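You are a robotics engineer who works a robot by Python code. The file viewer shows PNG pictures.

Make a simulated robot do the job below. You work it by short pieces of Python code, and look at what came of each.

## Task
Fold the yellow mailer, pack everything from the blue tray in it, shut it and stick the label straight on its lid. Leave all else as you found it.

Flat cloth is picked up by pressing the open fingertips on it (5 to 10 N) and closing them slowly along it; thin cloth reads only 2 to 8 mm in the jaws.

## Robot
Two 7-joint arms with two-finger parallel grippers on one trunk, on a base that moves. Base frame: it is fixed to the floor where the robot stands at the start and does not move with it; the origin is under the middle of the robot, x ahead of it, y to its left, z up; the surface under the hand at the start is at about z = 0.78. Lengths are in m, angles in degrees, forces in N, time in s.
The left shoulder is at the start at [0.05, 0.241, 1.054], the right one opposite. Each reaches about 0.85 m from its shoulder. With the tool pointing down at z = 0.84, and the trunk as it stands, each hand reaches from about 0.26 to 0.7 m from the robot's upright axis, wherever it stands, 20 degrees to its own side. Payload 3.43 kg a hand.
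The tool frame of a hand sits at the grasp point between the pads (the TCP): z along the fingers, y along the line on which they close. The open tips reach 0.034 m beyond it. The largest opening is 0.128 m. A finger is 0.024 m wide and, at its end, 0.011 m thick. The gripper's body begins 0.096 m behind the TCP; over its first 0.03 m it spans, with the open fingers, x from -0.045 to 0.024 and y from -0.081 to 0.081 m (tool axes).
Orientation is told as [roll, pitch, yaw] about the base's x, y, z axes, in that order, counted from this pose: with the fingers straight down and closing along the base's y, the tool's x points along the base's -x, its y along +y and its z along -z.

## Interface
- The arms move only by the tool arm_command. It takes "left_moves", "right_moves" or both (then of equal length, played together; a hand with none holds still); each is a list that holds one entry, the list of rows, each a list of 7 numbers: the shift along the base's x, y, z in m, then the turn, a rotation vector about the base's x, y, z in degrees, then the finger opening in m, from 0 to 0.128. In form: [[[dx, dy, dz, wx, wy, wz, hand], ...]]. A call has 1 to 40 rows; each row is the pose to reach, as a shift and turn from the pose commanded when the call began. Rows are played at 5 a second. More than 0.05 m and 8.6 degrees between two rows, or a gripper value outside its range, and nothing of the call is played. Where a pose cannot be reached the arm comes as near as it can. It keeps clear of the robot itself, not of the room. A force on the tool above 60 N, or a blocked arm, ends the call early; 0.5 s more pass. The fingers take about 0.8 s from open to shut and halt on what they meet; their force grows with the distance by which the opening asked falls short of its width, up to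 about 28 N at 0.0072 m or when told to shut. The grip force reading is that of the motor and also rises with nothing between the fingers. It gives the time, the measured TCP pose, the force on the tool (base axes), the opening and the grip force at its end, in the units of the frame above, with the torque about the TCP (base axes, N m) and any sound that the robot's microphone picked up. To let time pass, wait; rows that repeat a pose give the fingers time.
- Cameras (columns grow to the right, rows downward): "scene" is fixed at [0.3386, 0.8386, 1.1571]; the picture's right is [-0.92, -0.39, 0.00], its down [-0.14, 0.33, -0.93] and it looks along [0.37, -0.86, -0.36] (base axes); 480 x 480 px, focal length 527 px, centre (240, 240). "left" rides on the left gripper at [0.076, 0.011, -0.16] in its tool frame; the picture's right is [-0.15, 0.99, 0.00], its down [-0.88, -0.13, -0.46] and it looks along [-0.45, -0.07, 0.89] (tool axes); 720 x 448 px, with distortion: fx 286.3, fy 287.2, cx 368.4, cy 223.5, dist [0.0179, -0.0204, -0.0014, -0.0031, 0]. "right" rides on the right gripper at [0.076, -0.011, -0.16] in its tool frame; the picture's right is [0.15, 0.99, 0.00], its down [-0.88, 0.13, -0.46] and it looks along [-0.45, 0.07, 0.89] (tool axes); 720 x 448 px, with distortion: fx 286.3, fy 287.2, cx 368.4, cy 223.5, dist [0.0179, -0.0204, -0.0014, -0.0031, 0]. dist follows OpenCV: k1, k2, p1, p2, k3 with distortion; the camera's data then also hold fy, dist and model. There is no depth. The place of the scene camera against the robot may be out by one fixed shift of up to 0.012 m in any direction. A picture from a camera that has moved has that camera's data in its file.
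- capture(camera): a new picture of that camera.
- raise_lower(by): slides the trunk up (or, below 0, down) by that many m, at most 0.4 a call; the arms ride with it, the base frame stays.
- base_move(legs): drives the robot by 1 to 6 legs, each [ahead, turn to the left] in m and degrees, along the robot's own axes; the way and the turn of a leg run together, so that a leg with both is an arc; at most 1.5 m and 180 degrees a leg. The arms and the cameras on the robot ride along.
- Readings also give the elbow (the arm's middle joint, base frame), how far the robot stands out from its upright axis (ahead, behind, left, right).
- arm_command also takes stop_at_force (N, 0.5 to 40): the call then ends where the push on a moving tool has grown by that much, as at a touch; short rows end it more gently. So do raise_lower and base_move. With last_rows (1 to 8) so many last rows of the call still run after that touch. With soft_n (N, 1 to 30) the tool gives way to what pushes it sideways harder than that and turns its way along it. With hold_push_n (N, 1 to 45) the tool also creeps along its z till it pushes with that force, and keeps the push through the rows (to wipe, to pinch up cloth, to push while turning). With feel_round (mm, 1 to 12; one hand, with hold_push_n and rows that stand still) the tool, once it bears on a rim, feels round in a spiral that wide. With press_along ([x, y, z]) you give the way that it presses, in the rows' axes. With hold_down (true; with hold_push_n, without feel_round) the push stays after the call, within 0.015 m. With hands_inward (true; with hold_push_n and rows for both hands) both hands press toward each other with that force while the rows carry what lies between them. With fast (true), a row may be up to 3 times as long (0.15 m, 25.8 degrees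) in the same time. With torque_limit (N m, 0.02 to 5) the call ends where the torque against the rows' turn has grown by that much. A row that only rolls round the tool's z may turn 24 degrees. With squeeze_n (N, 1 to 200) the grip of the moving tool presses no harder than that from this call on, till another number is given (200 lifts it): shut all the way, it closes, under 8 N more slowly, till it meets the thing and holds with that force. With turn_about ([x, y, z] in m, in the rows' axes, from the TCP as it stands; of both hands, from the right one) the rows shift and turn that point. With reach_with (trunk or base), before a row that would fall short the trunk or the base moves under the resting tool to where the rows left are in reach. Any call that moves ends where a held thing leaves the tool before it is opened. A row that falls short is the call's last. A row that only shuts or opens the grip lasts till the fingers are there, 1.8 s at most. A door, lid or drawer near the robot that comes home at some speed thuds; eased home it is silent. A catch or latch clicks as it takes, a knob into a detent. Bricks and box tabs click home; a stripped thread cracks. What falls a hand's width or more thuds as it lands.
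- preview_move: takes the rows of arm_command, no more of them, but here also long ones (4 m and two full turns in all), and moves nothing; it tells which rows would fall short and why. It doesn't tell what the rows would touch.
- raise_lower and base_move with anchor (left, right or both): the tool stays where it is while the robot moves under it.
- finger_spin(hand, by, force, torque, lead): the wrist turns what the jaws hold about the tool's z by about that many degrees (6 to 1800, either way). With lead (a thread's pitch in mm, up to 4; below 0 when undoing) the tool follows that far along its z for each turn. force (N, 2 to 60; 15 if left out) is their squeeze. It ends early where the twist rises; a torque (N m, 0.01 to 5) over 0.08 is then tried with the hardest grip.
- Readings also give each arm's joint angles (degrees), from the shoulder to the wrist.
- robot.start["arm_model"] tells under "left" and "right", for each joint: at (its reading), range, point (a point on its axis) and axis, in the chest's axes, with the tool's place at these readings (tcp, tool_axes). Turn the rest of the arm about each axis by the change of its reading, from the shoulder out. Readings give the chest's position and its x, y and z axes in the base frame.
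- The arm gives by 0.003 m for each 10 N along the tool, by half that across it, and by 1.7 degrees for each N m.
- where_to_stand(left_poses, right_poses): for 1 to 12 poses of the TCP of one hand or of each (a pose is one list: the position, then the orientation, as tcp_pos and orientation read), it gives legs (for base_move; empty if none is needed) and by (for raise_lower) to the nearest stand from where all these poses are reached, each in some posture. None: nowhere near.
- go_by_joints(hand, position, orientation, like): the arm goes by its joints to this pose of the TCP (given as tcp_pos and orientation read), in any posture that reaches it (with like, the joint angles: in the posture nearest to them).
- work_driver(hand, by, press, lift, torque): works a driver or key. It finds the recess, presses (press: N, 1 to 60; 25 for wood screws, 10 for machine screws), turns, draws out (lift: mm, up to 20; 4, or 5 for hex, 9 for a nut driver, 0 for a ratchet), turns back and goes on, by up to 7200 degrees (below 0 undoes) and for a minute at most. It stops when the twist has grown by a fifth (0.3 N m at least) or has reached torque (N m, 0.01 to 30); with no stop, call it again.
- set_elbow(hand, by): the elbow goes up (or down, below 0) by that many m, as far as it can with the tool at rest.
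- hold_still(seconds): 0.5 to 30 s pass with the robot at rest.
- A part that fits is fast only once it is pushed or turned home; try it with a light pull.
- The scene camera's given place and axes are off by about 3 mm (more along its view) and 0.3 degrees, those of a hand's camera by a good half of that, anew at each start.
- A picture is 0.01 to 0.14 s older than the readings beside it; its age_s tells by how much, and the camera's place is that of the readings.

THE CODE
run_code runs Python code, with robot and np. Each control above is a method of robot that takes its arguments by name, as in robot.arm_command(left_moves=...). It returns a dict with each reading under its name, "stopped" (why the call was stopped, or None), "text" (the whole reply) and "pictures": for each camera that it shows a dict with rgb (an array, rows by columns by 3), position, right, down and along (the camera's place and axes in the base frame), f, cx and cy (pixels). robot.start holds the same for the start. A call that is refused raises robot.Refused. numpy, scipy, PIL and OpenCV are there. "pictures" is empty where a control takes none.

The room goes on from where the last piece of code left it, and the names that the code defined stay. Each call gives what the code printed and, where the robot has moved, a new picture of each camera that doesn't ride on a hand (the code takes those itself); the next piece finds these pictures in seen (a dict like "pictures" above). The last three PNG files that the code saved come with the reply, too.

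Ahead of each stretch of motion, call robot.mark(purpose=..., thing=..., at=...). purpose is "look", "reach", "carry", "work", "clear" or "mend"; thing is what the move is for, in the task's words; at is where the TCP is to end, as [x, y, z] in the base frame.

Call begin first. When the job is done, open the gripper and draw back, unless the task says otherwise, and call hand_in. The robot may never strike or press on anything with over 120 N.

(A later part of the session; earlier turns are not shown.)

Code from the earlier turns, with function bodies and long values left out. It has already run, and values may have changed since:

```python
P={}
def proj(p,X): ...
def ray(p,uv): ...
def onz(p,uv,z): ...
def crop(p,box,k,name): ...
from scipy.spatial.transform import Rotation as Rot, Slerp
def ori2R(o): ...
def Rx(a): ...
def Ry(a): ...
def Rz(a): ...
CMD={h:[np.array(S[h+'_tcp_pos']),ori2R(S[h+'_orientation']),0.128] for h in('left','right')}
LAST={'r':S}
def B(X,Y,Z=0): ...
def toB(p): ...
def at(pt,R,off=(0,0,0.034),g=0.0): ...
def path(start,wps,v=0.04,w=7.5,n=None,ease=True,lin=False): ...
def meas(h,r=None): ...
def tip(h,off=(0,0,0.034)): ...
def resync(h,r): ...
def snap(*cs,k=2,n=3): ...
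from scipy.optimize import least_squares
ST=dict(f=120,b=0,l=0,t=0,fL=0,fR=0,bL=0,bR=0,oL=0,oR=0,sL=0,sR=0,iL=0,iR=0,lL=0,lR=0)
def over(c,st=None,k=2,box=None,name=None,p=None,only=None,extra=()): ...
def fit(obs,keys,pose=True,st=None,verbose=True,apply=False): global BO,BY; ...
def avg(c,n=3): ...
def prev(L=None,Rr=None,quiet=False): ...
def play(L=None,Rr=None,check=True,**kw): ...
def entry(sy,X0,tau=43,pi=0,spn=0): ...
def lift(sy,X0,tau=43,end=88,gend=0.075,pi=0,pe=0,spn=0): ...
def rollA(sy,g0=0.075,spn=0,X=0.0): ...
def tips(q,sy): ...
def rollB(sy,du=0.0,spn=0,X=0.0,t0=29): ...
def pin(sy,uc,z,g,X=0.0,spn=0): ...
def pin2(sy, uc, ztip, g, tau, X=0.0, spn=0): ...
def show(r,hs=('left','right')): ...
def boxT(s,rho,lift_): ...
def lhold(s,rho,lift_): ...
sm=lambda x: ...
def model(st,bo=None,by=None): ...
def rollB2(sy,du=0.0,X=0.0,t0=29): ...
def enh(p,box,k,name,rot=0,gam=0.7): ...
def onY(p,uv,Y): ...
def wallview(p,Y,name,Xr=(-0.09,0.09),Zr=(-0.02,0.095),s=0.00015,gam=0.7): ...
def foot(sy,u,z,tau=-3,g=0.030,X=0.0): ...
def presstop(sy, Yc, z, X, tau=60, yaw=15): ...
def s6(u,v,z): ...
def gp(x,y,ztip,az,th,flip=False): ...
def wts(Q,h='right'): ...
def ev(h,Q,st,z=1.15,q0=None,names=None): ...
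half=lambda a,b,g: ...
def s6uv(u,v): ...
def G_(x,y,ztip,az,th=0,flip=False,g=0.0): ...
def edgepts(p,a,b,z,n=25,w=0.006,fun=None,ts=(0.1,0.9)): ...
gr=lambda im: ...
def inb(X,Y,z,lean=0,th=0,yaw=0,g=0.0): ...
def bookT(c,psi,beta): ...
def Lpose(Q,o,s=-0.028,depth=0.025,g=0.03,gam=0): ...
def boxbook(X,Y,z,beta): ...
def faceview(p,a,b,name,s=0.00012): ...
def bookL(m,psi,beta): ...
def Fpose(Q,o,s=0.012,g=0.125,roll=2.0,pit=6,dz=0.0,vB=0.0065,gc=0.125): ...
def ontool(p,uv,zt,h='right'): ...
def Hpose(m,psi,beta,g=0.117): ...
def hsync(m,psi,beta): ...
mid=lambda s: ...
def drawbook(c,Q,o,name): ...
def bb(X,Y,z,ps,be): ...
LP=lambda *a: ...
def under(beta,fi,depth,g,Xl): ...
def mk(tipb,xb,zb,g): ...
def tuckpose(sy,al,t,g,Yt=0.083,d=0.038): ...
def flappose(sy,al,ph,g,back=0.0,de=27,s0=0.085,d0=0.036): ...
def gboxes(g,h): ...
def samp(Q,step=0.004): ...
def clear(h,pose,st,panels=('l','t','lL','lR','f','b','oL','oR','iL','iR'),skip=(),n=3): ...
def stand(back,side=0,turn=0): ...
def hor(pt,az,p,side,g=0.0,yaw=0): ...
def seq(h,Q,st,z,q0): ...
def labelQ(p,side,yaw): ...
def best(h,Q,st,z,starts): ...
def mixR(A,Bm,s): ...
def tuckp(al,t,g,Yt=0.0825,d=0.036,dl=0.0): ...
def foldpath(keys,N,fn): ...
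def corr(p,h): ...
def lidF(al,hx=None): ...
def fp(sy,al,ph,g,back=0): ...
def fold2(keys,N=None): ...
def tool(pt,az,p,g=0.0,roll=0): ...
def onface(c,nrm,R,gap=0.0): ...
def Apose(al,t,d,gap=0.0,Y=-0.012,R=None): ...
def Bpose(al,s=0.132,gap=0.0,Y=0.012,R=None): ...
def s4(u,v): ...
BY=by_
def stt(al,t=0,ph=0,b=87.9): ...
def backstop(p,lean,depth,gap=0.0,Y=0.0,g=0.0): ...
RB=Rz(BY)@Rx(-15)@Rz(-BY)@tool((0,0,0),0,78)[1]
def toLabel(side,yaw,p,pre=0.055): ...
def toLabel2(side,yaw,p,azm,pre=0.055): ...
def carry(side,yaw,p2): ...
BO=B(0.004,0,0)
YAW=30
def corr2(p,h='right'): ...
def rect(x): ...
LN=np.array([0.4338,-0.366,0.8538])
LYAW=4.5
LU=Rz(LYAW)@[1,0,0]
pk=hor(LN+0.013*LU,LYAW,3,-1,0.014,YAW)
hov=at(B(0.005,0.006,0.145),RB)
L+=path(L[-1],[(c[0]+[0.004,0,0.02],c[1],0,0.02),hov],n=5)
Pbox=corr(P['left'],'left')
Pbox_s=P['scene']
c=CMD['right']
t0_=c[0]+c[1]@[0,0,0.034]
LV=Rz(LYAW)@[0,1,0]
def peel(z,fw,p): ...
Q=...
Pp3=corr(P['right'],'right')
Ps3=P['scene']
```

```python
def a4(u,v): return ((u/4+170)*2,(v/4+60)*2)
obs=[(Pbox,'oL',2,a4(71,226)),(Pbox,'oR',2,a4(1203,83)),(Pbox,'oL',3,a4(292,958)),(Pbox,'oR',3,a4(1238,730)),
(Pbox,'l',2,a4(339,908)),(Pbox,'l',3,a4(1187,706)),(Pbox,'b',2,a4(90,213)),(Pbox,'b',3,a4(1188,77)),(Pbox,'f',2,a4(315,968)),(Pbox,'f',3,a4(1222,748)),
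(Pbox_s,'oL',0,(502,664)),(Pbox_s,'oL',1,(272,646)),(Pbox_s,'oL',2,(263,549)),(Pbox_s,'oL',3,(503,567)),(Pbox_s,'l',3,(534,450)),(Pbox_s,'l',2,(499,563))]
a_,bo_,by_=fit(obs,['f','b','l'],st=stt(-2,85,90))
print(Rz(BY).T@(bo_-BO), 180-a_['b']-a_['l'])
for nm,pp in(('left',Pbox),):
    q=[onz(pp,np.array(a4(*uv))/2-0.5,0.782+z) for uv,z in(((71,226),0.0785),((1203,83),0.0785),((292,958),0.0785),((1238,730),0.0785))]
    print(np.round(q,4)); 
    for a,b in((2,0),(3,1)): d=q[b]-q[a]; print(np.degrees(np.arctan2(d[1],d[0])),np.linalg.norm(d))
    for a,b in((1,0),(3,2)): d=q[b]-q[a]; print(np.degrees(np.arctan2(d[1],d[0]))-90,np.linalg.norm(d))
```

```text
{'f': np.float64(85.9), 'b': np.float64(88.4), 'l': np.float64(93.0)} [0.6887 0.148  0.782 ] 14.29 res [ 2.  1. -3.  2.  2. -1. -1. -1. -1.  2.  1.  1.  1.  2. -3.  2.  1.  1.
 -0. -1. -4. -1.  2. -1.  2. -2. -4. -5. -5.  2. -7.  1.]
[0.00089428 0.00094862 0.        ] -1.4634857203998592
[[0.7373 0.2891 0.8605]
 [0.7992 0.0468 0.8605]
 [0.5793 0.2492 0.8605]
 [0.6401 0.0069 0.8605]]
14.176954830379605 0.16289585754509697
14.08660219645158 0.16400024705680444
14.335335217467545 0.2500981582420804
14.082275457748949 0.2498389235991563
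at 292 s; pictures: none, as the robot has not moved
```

```python
ST.update(a_); BO=bo_; BY=14.2; HX=0.0836
def zlid(X): return 0.0768-(HX-X)*0.0256
# label frame (origin: middle of the near edge; x along, z up) in tool coordinates, from the pose measured just before the pinch
R_pk=ori2R([-87.2,-1.5,124.6]); p_pk=np.array([0.4191,-0.3853,0.8559])
zl=-R_pk[:,1] if R_pk[2,1]<0 else R_pk[:,1]; xl=LU-zl*(zl@LU); xl/=np.linalg.norm(xl)
LR=R_pk.T@np.c_[xl,np.cross(zl,xl),zl]; LO=R_pk.T@(LN-p_pk); LO[1]=0; print(LR.round(3),LO.round(4))
def lab(pt,az,p,g=0.0,roll=0):
    """tool pose that puts the label's near edge middle at pt, first strip along azimuth az, pitched down by p"""
    Rl=Rz(az)@Ry(p)@Rx(roll); R=Rl@LR.T; return (np.array(pt)-R@LO,R,g)
def labmodel(pose,b1,b2,n1=0.038,n2=0.038,Ltot=0.114,w=0.038):
    p,R=pose[:2]; o=p+R@LO; Rl=R@LR; P_=[o]
    for ln,b in((n1,0),(n2,b1),(Ltot-n1-n2,b1+b2)): P_.append(P_[-1]+Rl@Ry(b)@[ln,0,0])
    v=Rl[:,1]*w; return np.array([q-v for q in P_]+[q+v for q in P_[::-1]])
r0=LAST['r']; resync('right',r0); c=CMD['right']; o0=c[0]+c[1]@LO; print(o0)
M=labmodel(c,11,3); print(M[[3,4]])
over('scene',k=6.5,box=(330,120,480,235),p=Ps3,name='a.png',only=(),extra=[M]); over('right',k=7,box=(340,60,440,220),p=Pp3,name='b.png',only=(),extra=[M])
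tg=B(-0.0505,0,zlid(-0.05)+0.05)
Q=path(c,[lab(o0+[0.008,0.012,0.018],LYAW+1,13)+(0.02,),lab(o0*0.62+tg*0.38+[0.025,0,0.022],9,9),lab(o0*0.25+tg*0.75+[0.01,0,0.012],12,9),lab(B(-0.0505,-0.03,zlid(-0.05)+0.053),BY,9)+(0.03,),lab(tg,BY,9)+(0.02,)])
print(len(Q),[round(labmodel(q,13,4)[3,2],3) for q in Q]); prev(None,Q)
```

```text
[[ 0.502 -0.865 -0.   ]
 [ 0.    -0.    -1.   ]
 [ 0.865  0.502  0.   ]] [-0.0075  0.      0.0231]
[ 0.44580087 -0.36388953  0.90668234]
[[ 0.54844554 -0.39407019  0.85329326]
 [ 0.54272055 -0.31828652  0.85353974]]
17 [np.float64(0.866), np.float64(0.882), np.float64(0.884), np.float64(0.886), np.float64(0.888), np.float64(0.89), np.float64(0.891), np.float64(0.89), np.float64(0.888), np.float64(0.885), np.float64(0.882), np.float64(0.879), np.float64(0.877), np.float64(0.874), np.float64(0.872), np.float64(0.869), np.float64(0.869)]
17 rows: every row is in reach
at 292 s; pictures: scene, a.png, b.png
```

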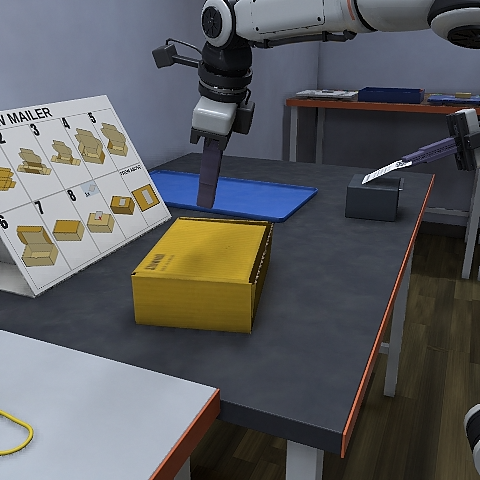

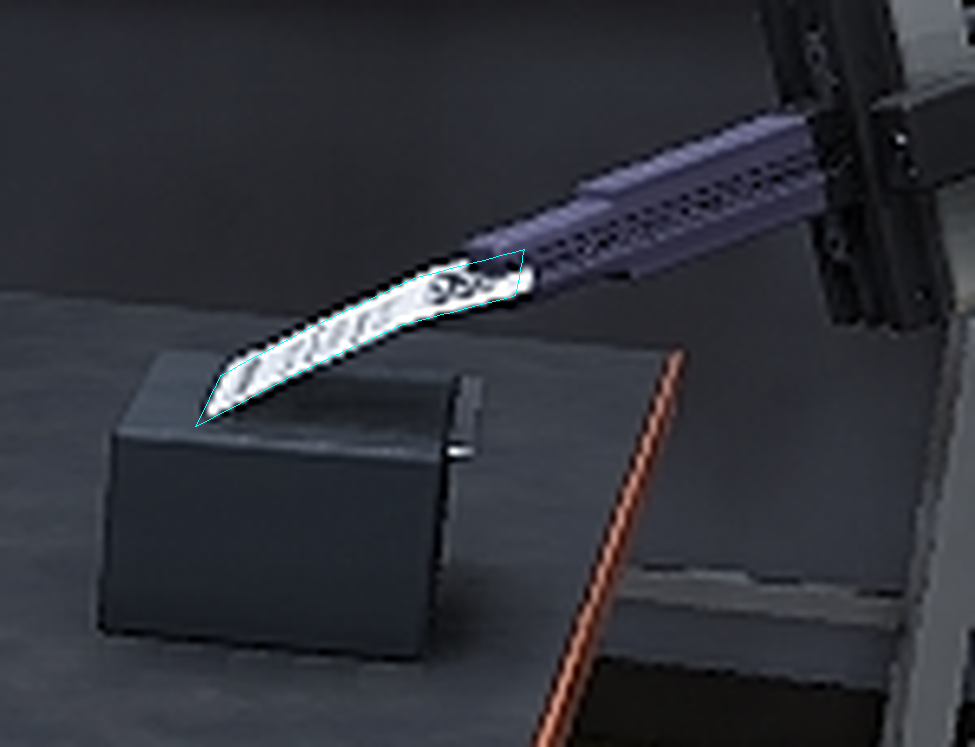

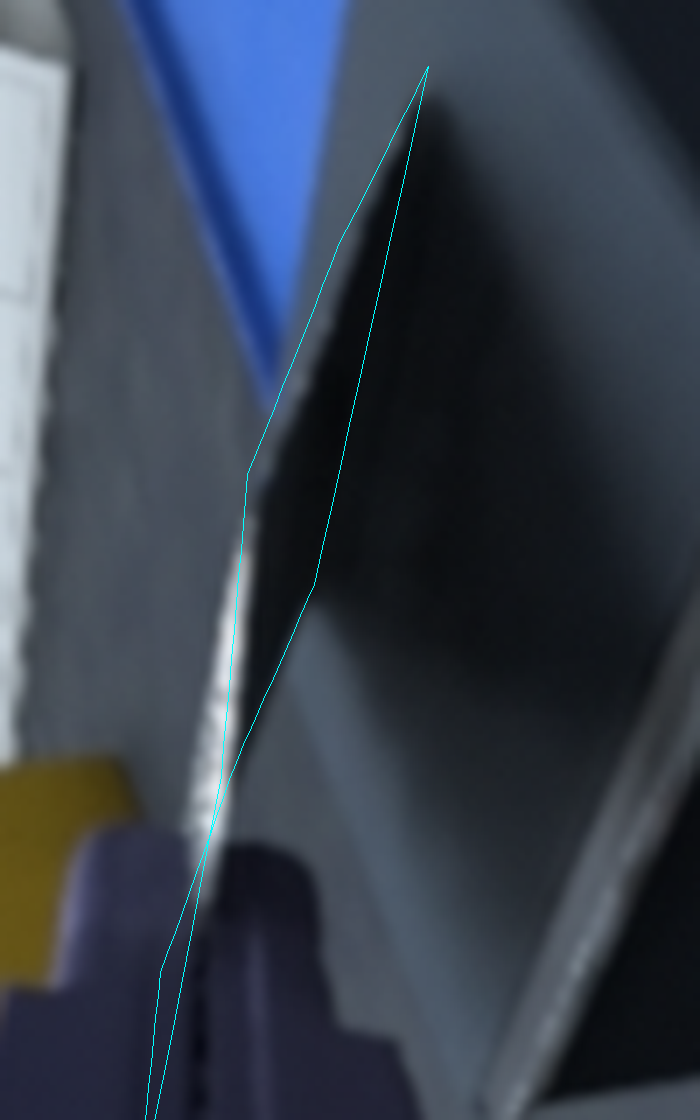

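```python
tg=B(-0.0505,0,zlid(-0.05)+0.05)
mid=o0*0.33+tg*0.67+[0.014,0,0.014]
Q=path(c,[lab(o0+[0.006,0.006,0.018],LYAW+0.5,12)+(0.015,),lab(o0*0.65+tg*0.35+[0.025,0,0.024],8,6),lab(mid,12,6)])
robot.mark(purpose='carry',thing='label to the mailer lid',at=[float(x) for x in lab(tg,BY,9)[0]])
r=play(None,Q)
snap('right','left'); P['scene']=avg('scene',4)
M=labmodel(meas('right'),14,4)
over('scene',k=6.5,box=(230,130,380,245),name='scene.png',only=(),extra=[M]); over('right',k=6,box=(320,40,460,220),p=corr(P['right'],'right'),name='right.png',only=(),extra=[M])
```

```text
t 294.7 stopped: None
  right [0.5781, -0.0498, 0.9233] [-84.7, -2.7, 131.8] F [0.5, -0.2, -0.5] M [-0.02, 0.02, -0.01] open 0.0004 28.2 q [57, 62, -96, 123, -50, -40, 27]
at 295 s; pictures: scene, left.png, scene.png, right.png
```

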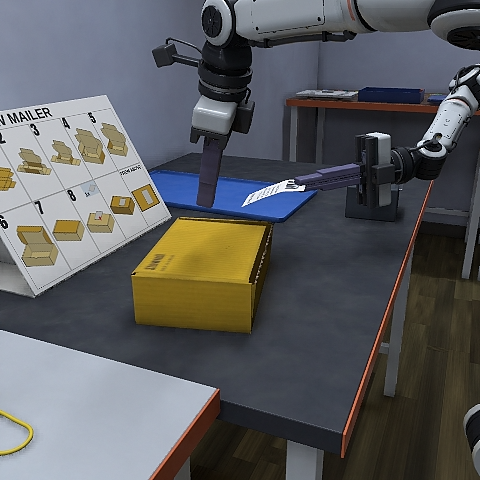

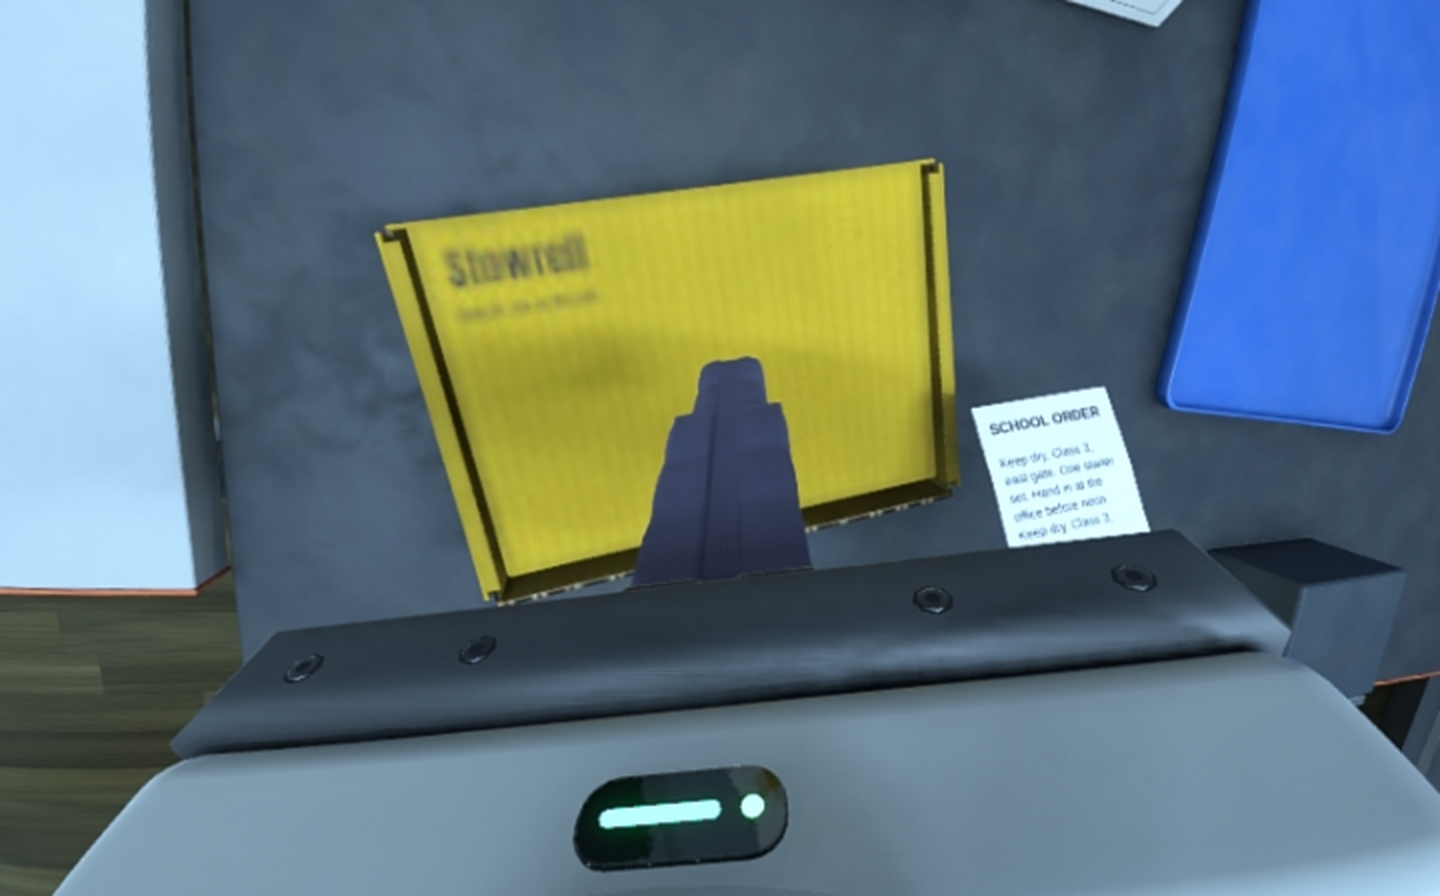

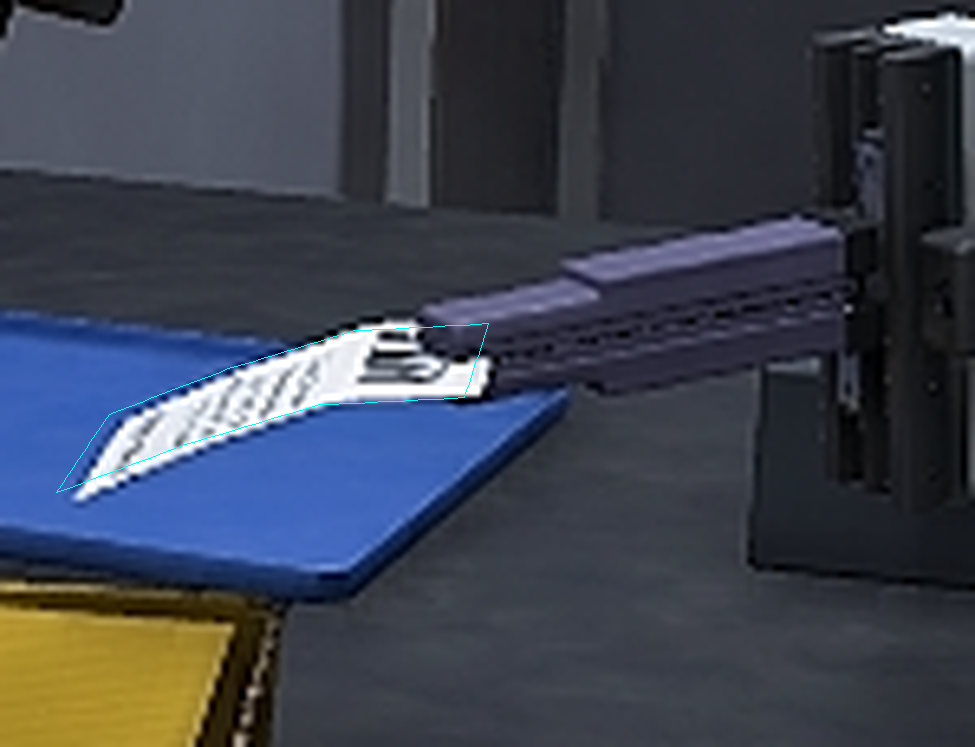

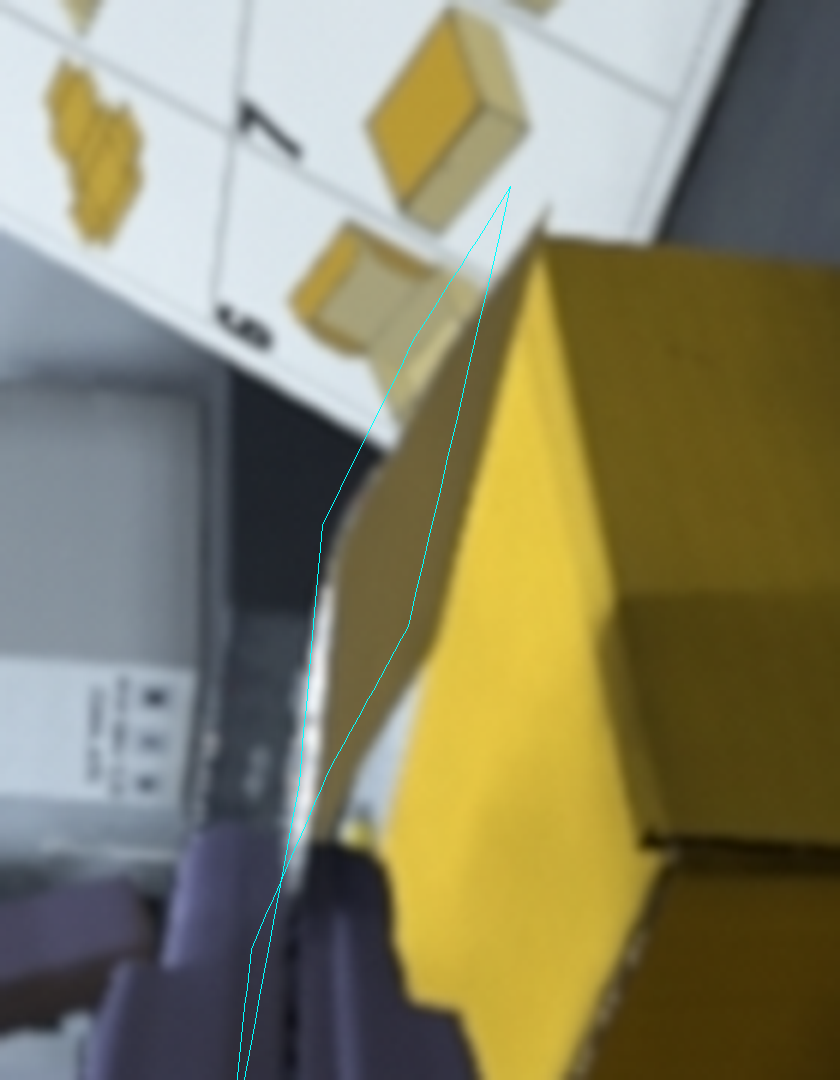

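```python
Pl=corr(P['left'],'left'); Pr=corr(P['right'],'right'); Ps=P['scene']
def labfit(obs,pose,x0=(0,0,0,18,5),free=(0,1,2,3,4)):
    x0=np.array(x0,float)
    def mod(x):
        p,R=pose[:2]; Rl=R@LR; o=p+R@LO+Rl@[x[0]/1000,x[1]/1000,0]; Rl=Rl@Rz(x[2]); P_=[o]
        for ln,b in((0.038,0),(0.038,x[3]),(0.038,x[3]+x[4])): P_.append(P_[-1]+Rl@Ry(b)@[ln,0,0])
        v=Rl[:,1]*0.038; return np.array([q-v for q in P_]+[q+v for q in P_[::-1]])
    def full(y): x=x0.copy(); x[list(free)]=y; return x
    def res(y):
        x=full(y); m=mod(x); o=[]
        for p,i,uv,w in obs:
            if isinstance(i,tuple):
                d=ray(p,np.array(uv)/2-0.5); nn=np.cross(m[i[0]]-p['position'],m[i[1]]-p['position']); o+=[w*d@nn/np.linalg.norm(nn)*p['f']*2]
            else: o+=list(w*((proj(p,m[i])+0.5)*2-uv))
        return np.r_[o,(x[4]-x0[4])*0.3]
    s=least_squares(res,x0[list(free)]); print(full(s.x).round(2),s.fun.round(1)); return full(s.x),mod(full(s.x))
ob=[(Pl,4,(971,408),1),(Pl,3,(1105,386),1),(Pl,(5,6),(1008,546),1),(Pl,(1,2),(1150,530),1),(Pr,3,(823,148.3),0.5),(Pr,4,(785,298.3),0.5),(Ps,4,(483,414.5),0.5),(Ps,3,(499,389.2),0.5),(Ps,7,(609.2,382.2),0.5)]
x,M=labfit(ob,meas('right'))
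over('left',k=6,box=(450,170,620,290),p=Pl,name='a.png',only=(),extra=[M])
```

```text
[-3.45 -5.69  0.55 15.38  5.4 ] [-0.9  2.7 -3.1  0.8  0.1  2.1 -1.7 -5.5 -1.2 -4.7  0.5 -0.9 -0.1 -0.3
 -0.6 -0.9  0.1]
at 295 s; pictures: a.png
```

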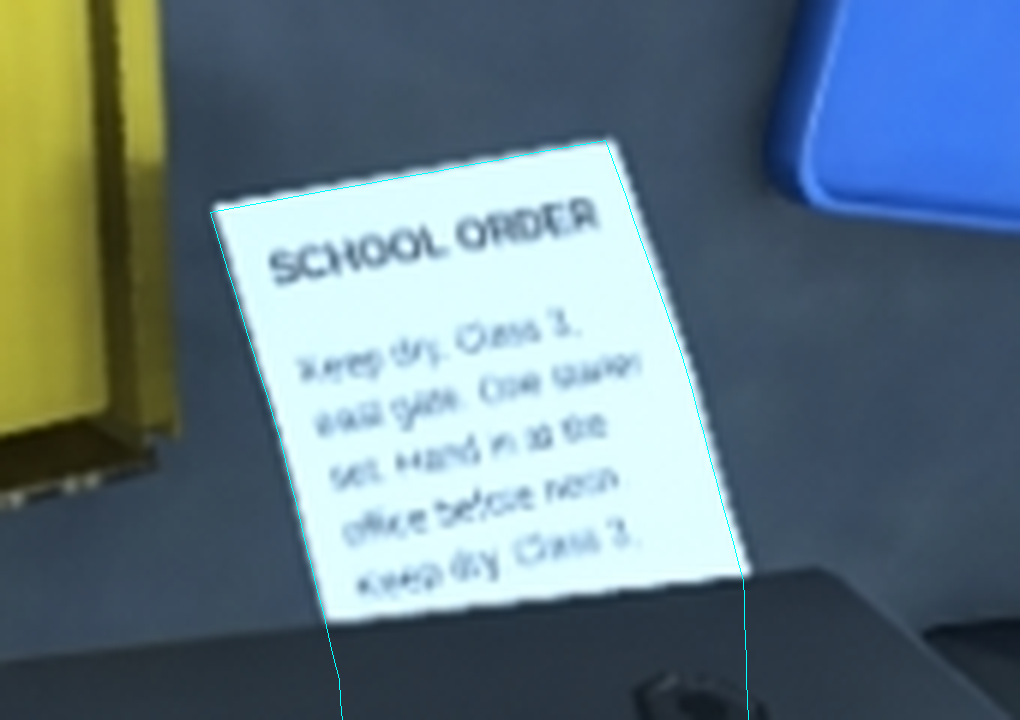

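```python
resync('right',LAST['r']); c=CMD['right']
hv=lab(B(-0.041,0.004,zlid(-0.05)+0.052),BY-0.4,7)
Q=path(c,[lab(B(-0.044,-0.08,zlid(-0.05)+0.06),BY-0.6,6.5)+(0.035,),lab(B(-0.041,-0.012,zlid(-0.05)+0.055),BY-0.4,7)+(0.025,),hv+(0.012,)])
print(len(Q),[round(toB(labmodel(q,18,5)[4])[2],3) for q in Q])
r=play(None,Q)
snap('right','left'); P['scene']=avg('scene',4)
Pl=corr(P['left'],'left'); Pr=corr(P['right'],'right'); Ps=P['scene']
crop(Pl,(170,60,500,320),4,'left.png'); crop(Ps,(120,180,320,310),5,'scene.png'); crop(Pr,(320,40,460,220),6,'right.png')
```

```text
9 [np.float64(0.101), np.float64(0.099), np.float64(0.097), np.float64(0.095), np.float64(0.093), np.float64(0.091), np.float64(0.089), np.float64(0.087), np.float64(0.086)]
t 296.9 stopped: None
  right [0.6368, 0.1171, 0.9084] [-84.0, -3.8, 133.8] F [-0.3, -0.6, 0.2] M [0.0, -0.01, 0.0] open 0.0004 28.1 q [63, 29, -96, 97, -35, -40, 20]
  ! right off the aim by [ 0.0001 -0.0033 -0.001 ] 0.3
at 297 s; pictures: scene, left.png, scene.png, right.png
```

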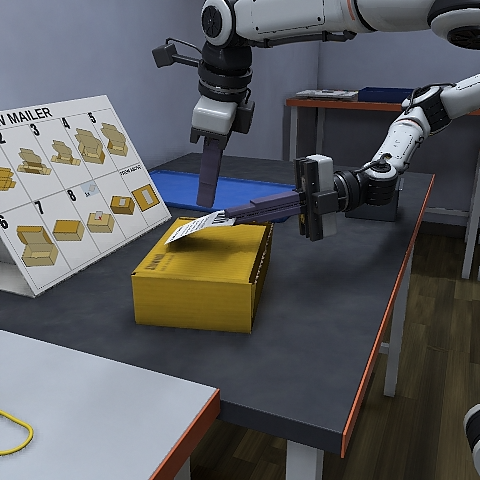

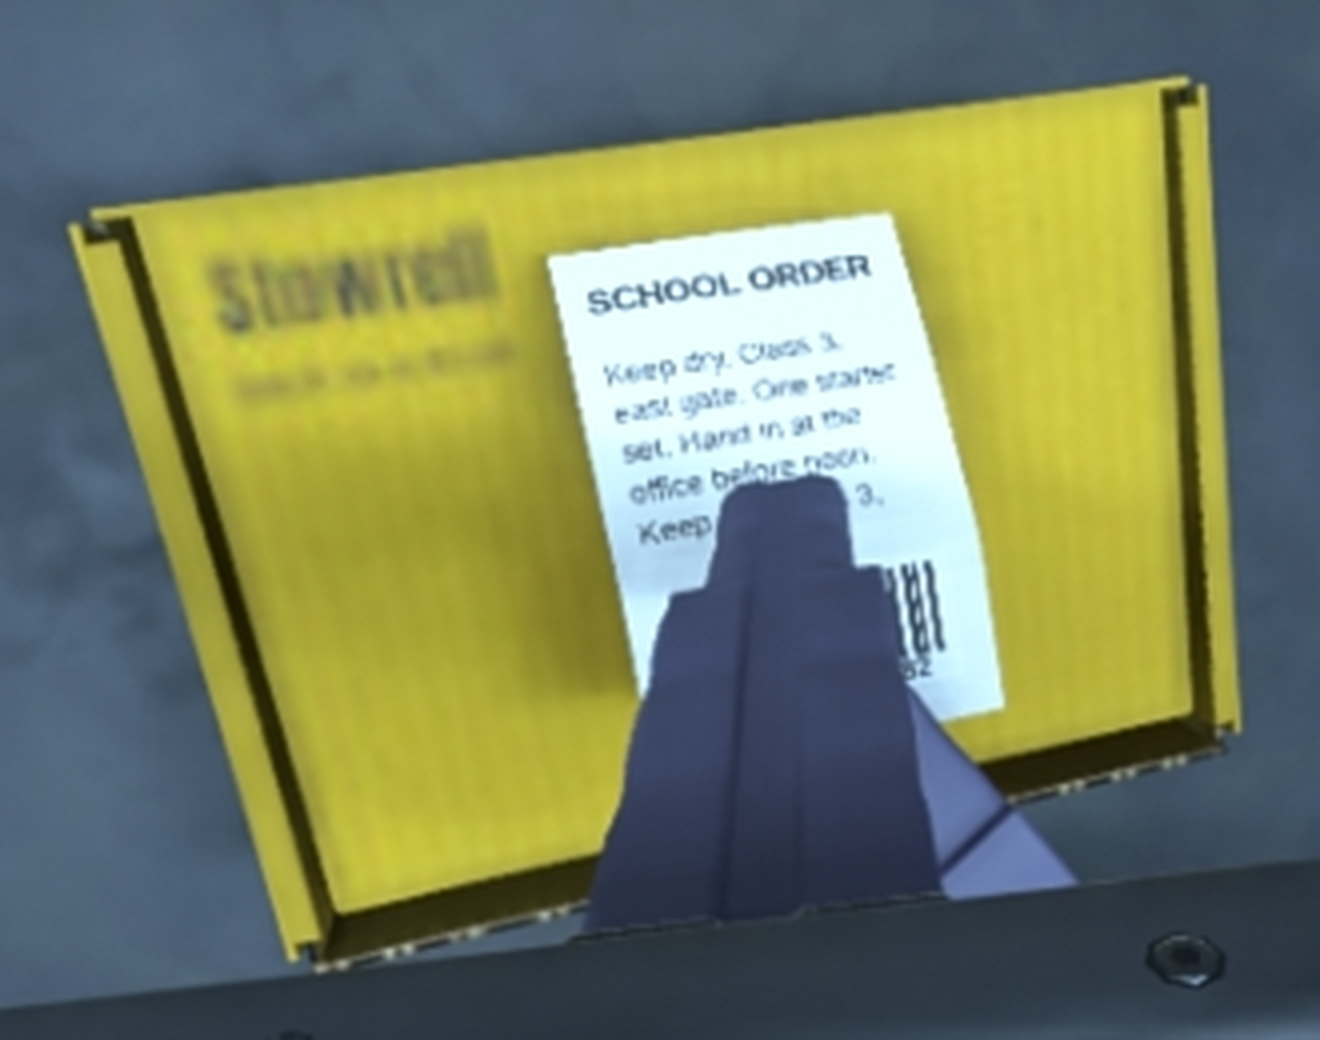

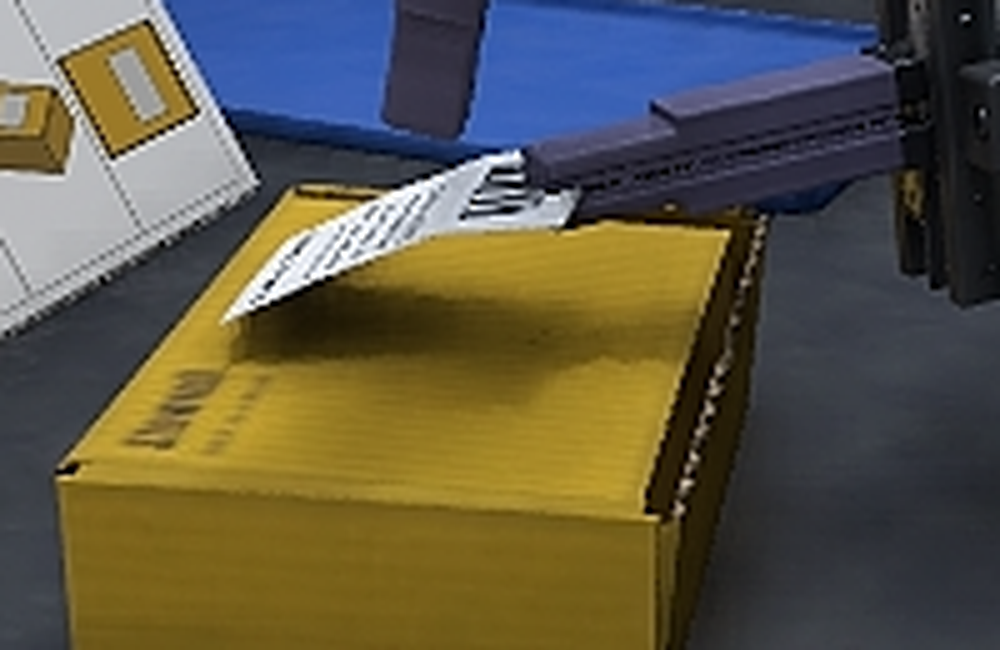

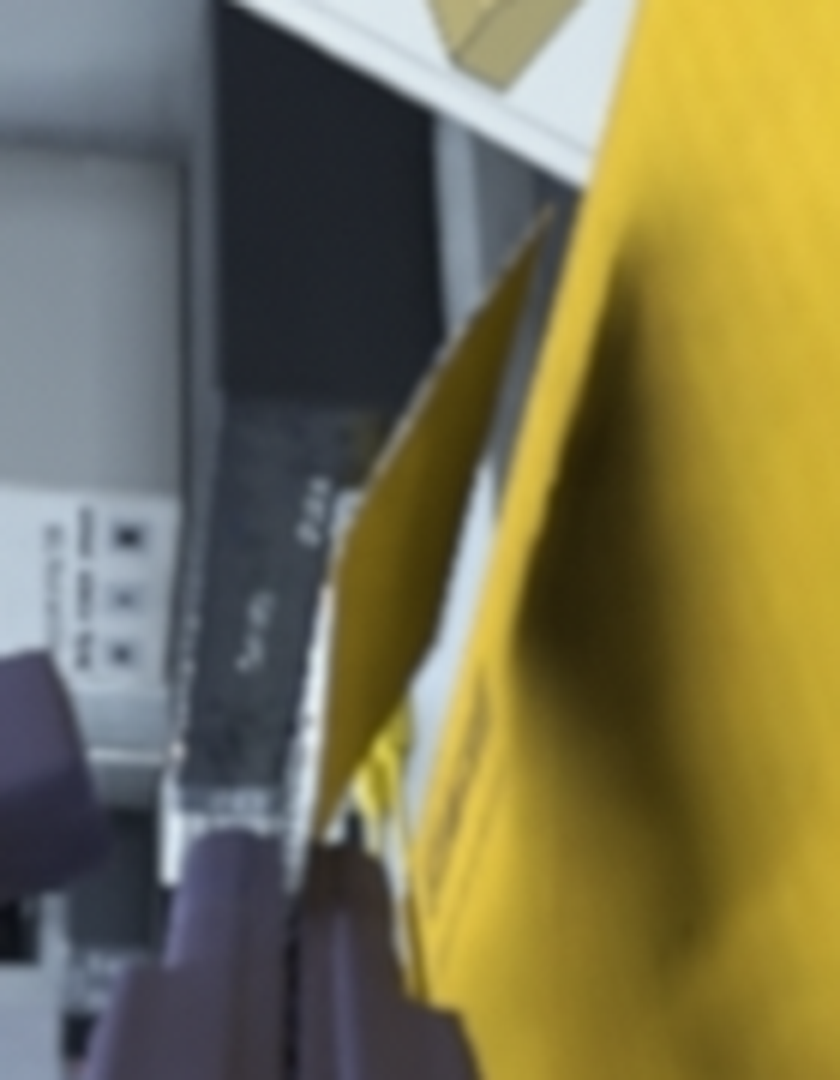

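```python
def s5(u,v): return ((u/5+120)*2,(v/5+180)*2)
def r6(u,v): return ((u/6+320)*2,(v/6+40)*2)
ob=[(Pl,4,a4(548,257),1),(Pl,3,a4(891,213),1),(Pl,0,a4(1004,706),1),(Pl,(6,7),a4(641,695),1),(Pl,(0,1),a4(982,555),1),(Pr,3,r6(553,205),0.3),(Pr,4,r6(436,652),0.3),(Ps,4,s5(222,323),0.5),(Ps,3,s5(293,235),0.5),(Ps,7,s5(565,228),0.5)]
x,M=labfit(ob,meas('right'))
Mb=np.array([toB(q) for q in M]); print(Mb.round(4))
d=(Mb[3]+Mb[4]-Mb[0]-Mb[7]); print('yaw',np.degrees(np.arctan2(d[1],d[0])), 'far edge yaw',np.degrees(np.arctan2(-(Mb[4]-Mb[3])[0],(Mb[4]-Mb[3])[1])))
q=[toB(onz(Pl,np.array(a4(*uv))/2-0.5,0.782+z)) for uv,z in(((72,228),0.0785),((1203,86),0.0785),((292,958),0.0785),((1238,731),0.0785),((339,908),0.073),((1187,707),0.073))]; print(np.round(q,4))
q=[toB(onz(Pl,np.array(a4(*uv))/2-0.5,0.782+z)) for uv,z in(((548,257),Mb[4,2]),((891,213),Mb[3,2]),((1004,706),Mb[0,2]))]; print(np.round(q,4))
over('left',k=4,box=(170,60,500,320),p=Pl,name='a.png',only=('l',),extra=[M])
print(toB(tip('right')),toB(tip('left')))
```

```text
[-1.63 -4.03 -0.08 16.45  4.67] [ 0.5  0.9 -1.2  0.9 -0.4 -0.1  0.6  0.8 -1.5 -2.8 -0.9 -2.5 -0.4 -0.4
 -1.   0.8 -0.9 -1.2 -0.1]
[[-0.0436 -0.0412  0.1245]
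 [-0.0059 -0.0415  0.1198]
 [ 0.0289 -0.0416  0.1046]
 [ 0.0624 -0.0418  0.0867]
 [ 0.063   0.0342  0.087 ]
 [ 0.0295  0.0343  0.105 ]
 [-0.0053  0.0345  0.1202]
 [-0.043   0.0348  0.1248]]
yaw -0.33642502912058664 far edge yaw -0.4341249387808591
[[ 0.0816  0.1248  0.0785]
 [ 0.0819 -0.1272  0.0785]
 [-0.0822  0.1248  0.0785]
 [-0.0829 -0.1268  0.0785]
 [-0.0748  0.1132  0.073 ]
 [-0.0747 -0.115   0.073 ]]
[[ 0.0634  0.0343  0.087 ]
 [ 0.0627 -0.0424  0.0867]
 [-0.0437 -0.0413  0.1245]]
[-0.02864242 -0.00026675  0.12285385] [0.00424587 0.00606265 0.14470182]
at 297 s; pictures: a.png
```

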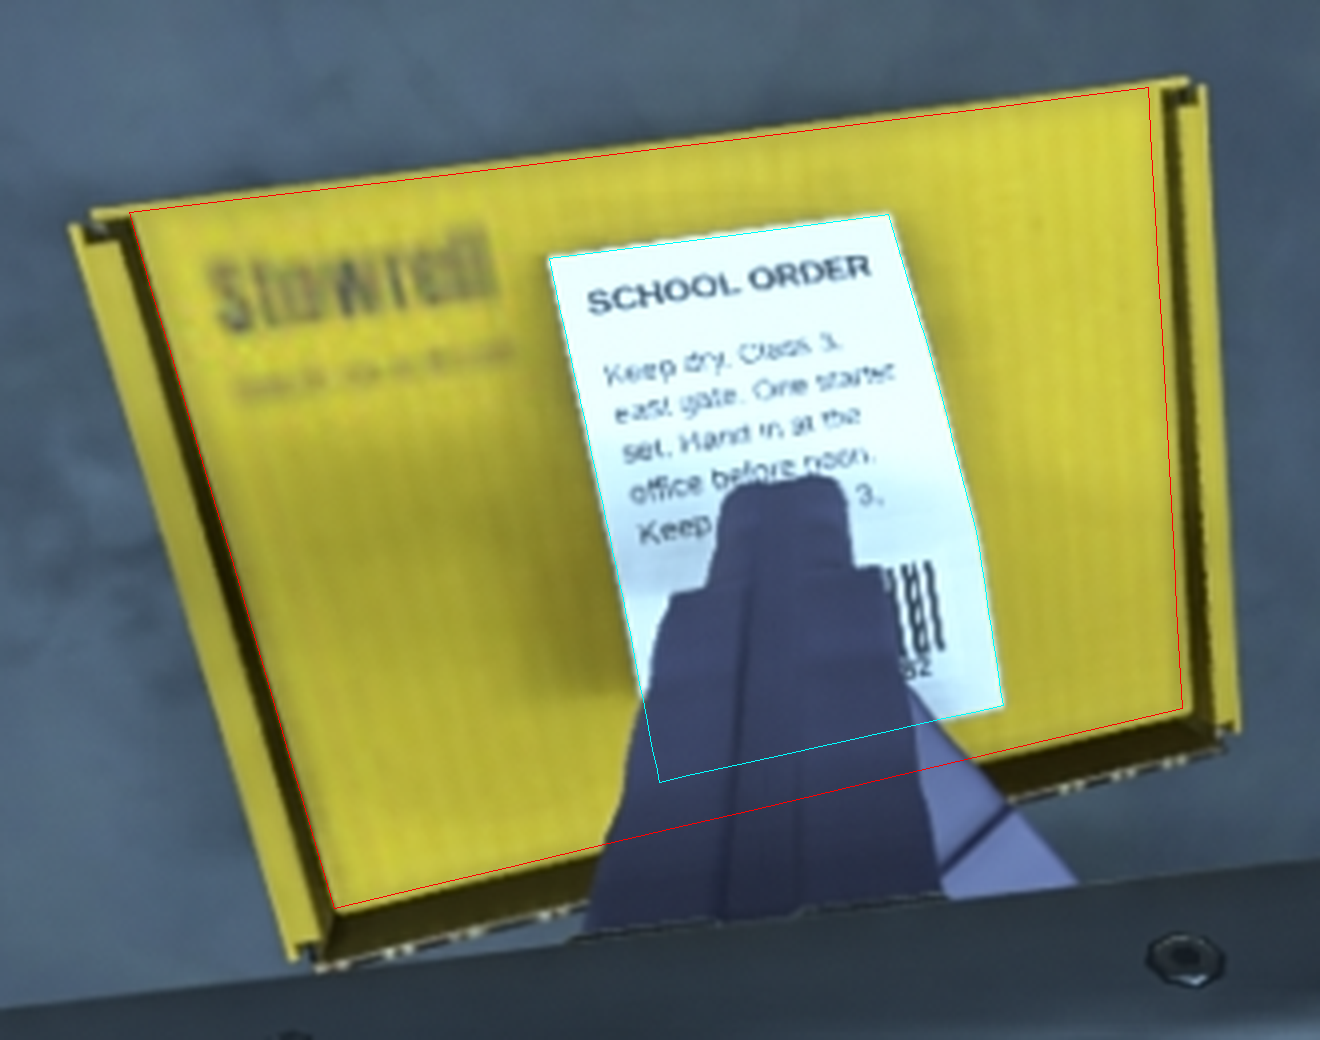

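```python
LO=LO+LR@[x[0]/1000,x[1]/1000,0]; LR=LR@Rz(x[2])
resync('right',LAST['r']); c=CMD['right']; print(toB(c[0]+c[1]@LO).round(4))
wps=[(-0.0445,-0.002,0.1215,7),(-0.0453,-0.001,0.1165,7),(-0.0462,-0.001,0.111,7.7),(-0.0485,-0.001,0.105,8.8),(-0.0503,-0.001,0.0995,10),(-0.0513,-0.001,0.0955,10.7),(-0.0517,-0.001,0.094,11)]
Q=[lab(B(X,Y,Z),BY,p) for X,Y,Z,p in wps]
RP=tool((0,0,0),0,62)[1]
def dab(X,h,g=0.03):
    """lower edge of the left fingertips h above the lid at X"""
    return at(B(X,-0.001,zlid(X)+h),RP,off=(-0.0107,0,0.034),g=g)
L=path(CMD['left'],[dab(0.044,0.022)],n=7)
print([clear('right',q,stt(-1.5,85,90),panels=('l','f','oR','iR'),n=1)[0] for q in Q[-2:]])
prev(L+[dab(0.044,-0.004)],Q+[Q[-1]])
r=play(L,Q)
snap('right','left'); P['scene']=avg('scene',4)
Pl=corr(P['left'],'left'); Pr=corr(P['right'],'right'); Ps=P['scene']
crop(Ps,(120,180,320,310),5,'scene.png'); crop(Pr,(320,40,460,220),6,'right.png')
```

```text
[-0.0433 -0.0032  0.1247]
[(10.0, 'l', 'tip+'), (8.4, 'l', 'tip+')]
8 rows: every row is in reach
t 298.9 stopped: None
  left [0.7246, 0.1564, 0.915] [0.0, 28.1, -165.9] F [-0.3, -0.2, -0.6] M [-0.04, 0.01, -0.01] open 0.0302 0.0 q [100, -1, -121, 48, -84, 56, 54]
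  right [0.6274, 0.1193, 0.8767] [-80.5, -5.6, 133.9] F [-0.5, -0.4, 0.0] M [0.02, 0.02, 0.05] open 0.0004 28.2 q [62, 28, -98, 96, -33, -40, 21]
  ! right off the aim by [-0.001   0.0022 -0.0021] 0.1
at 299 s; pictures: scene, left.png, scene.png, right.png
```

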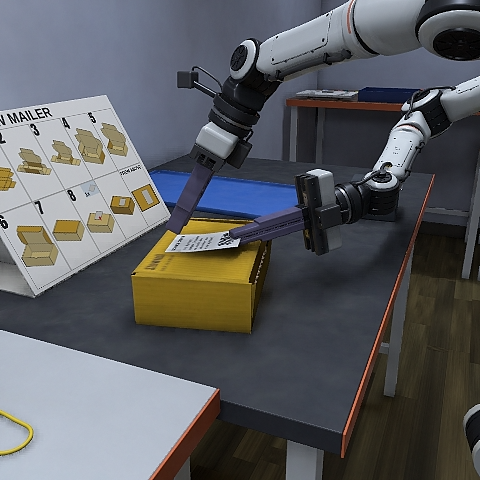

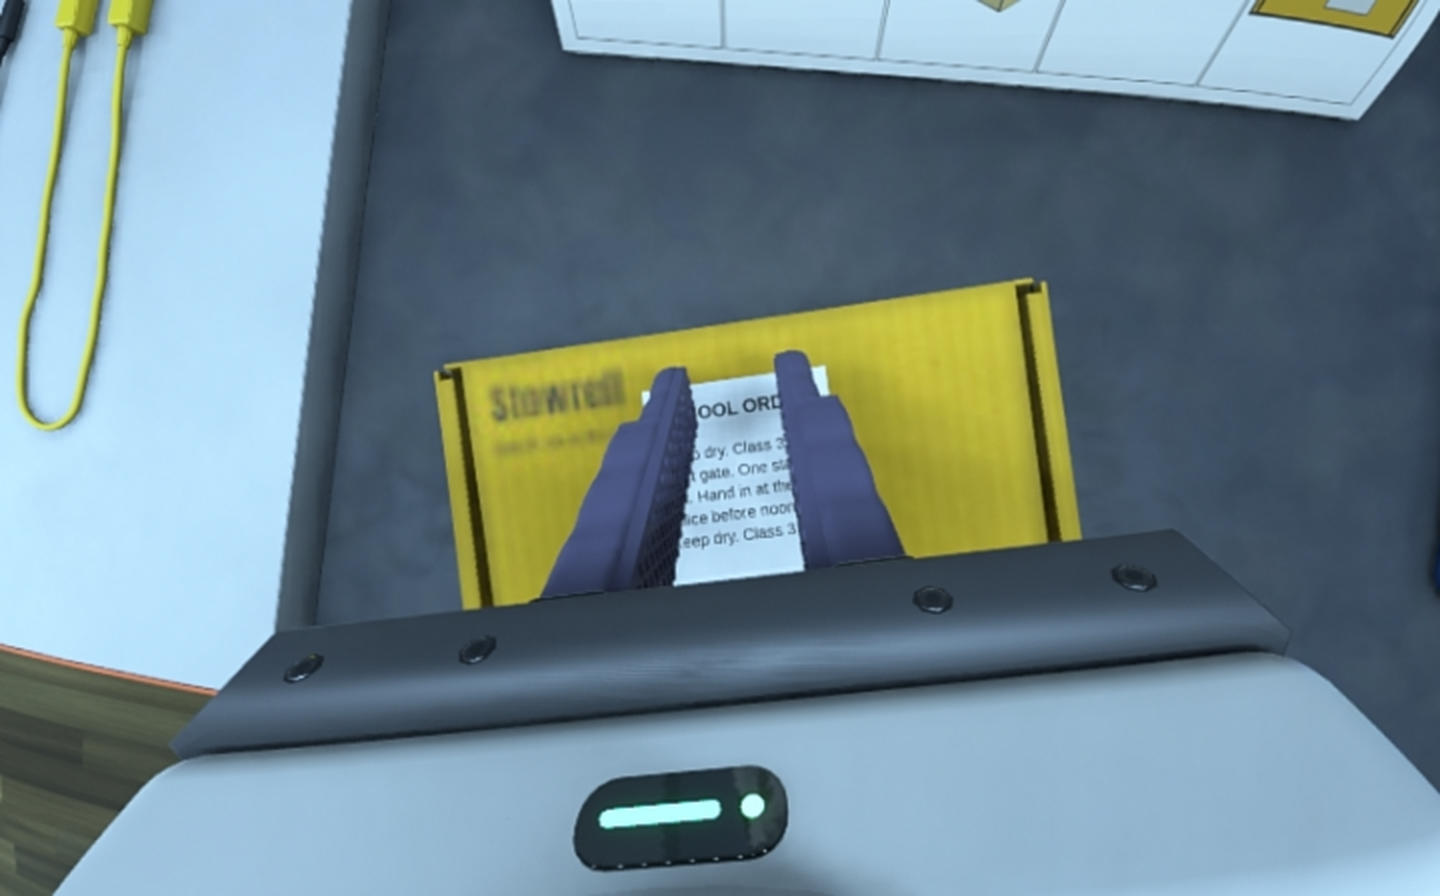

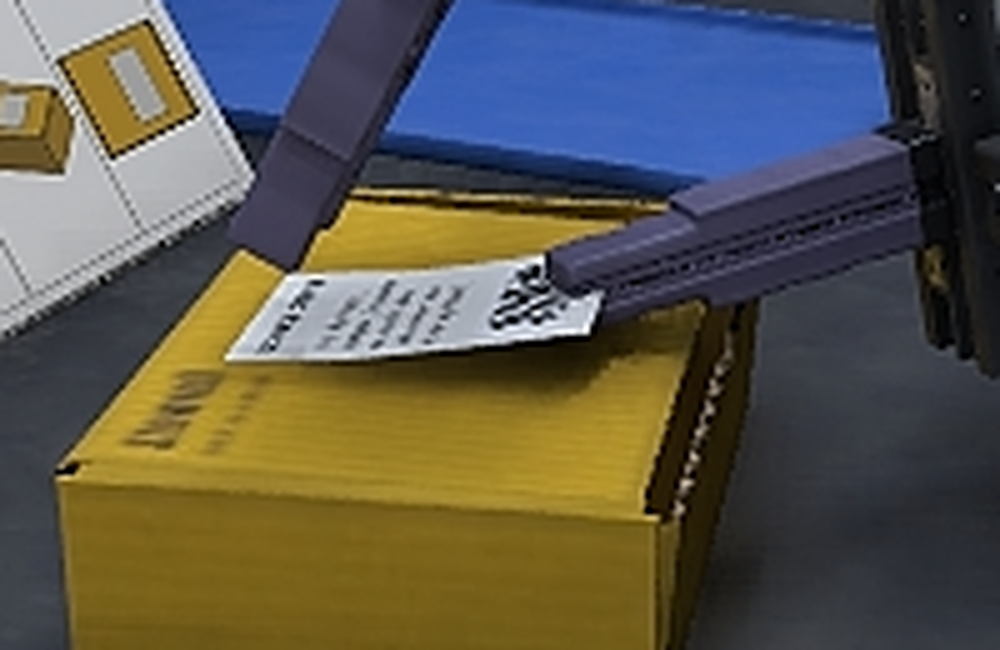

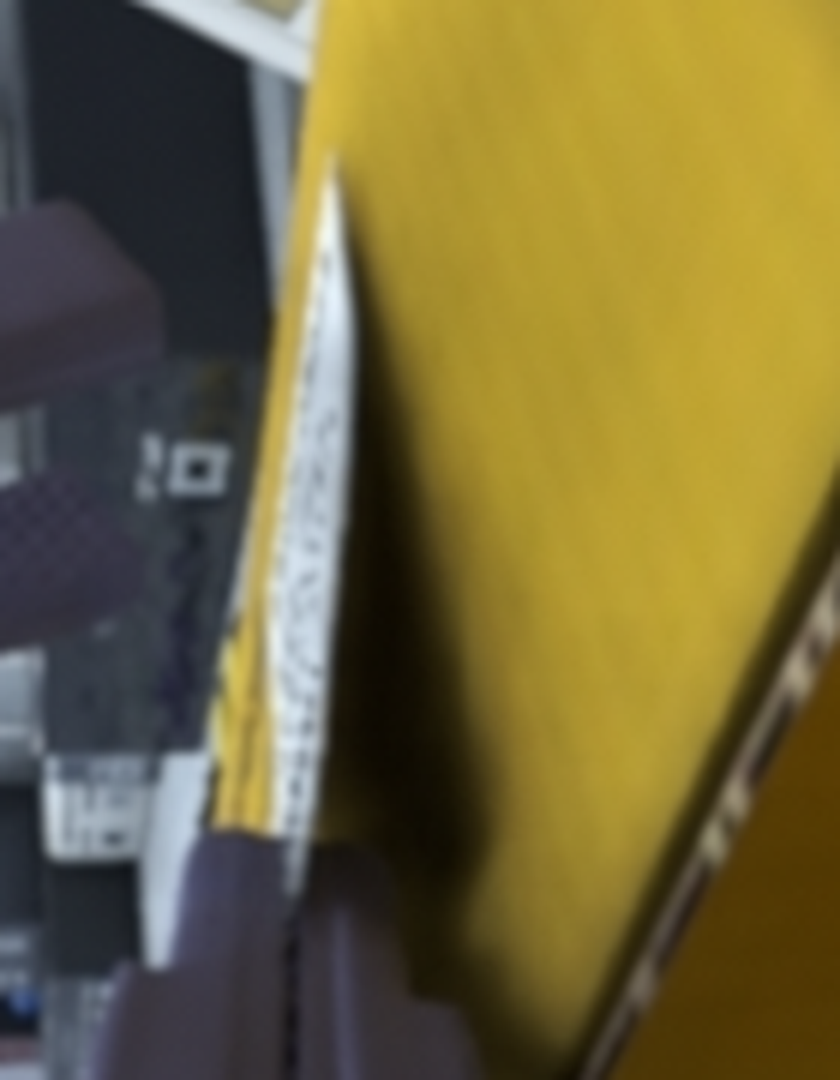

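```python
f_=lambda uv,z:toB(onz(Pl,np.array(uv)/2-0.5,0.782+z)).round(4)
print(f_((642,392),0.0765),f_((826,366),0.0765)); print(f_((436,373),0.0785),f_((1045,283),0.0785),f_((445,366),0.077),f_((1031,280),0.077))
print(toB(meas('right')[0]+meas('right')[1]@LO).round(4),toB(tip('left',(-0.0107,0,0.034))).round(4))
crop(Pl,(290,150,450,300),6,'a.png')
```

```text
[0.0606 0.0393 0.0765] [ 0.0606 -0.0369  0.0765]
[0.0801 0.1241 0.0785] [ 0.0802 -0.1254  0.0785] [0.0828 0.1208 0.077 ] [ 0.0825 -0.121   0.077 ]
[-0.0521  0.0013  0.0919] [ 0.0434 -0.0006  0.098 ]
at 299 s; pictures: a.png
```

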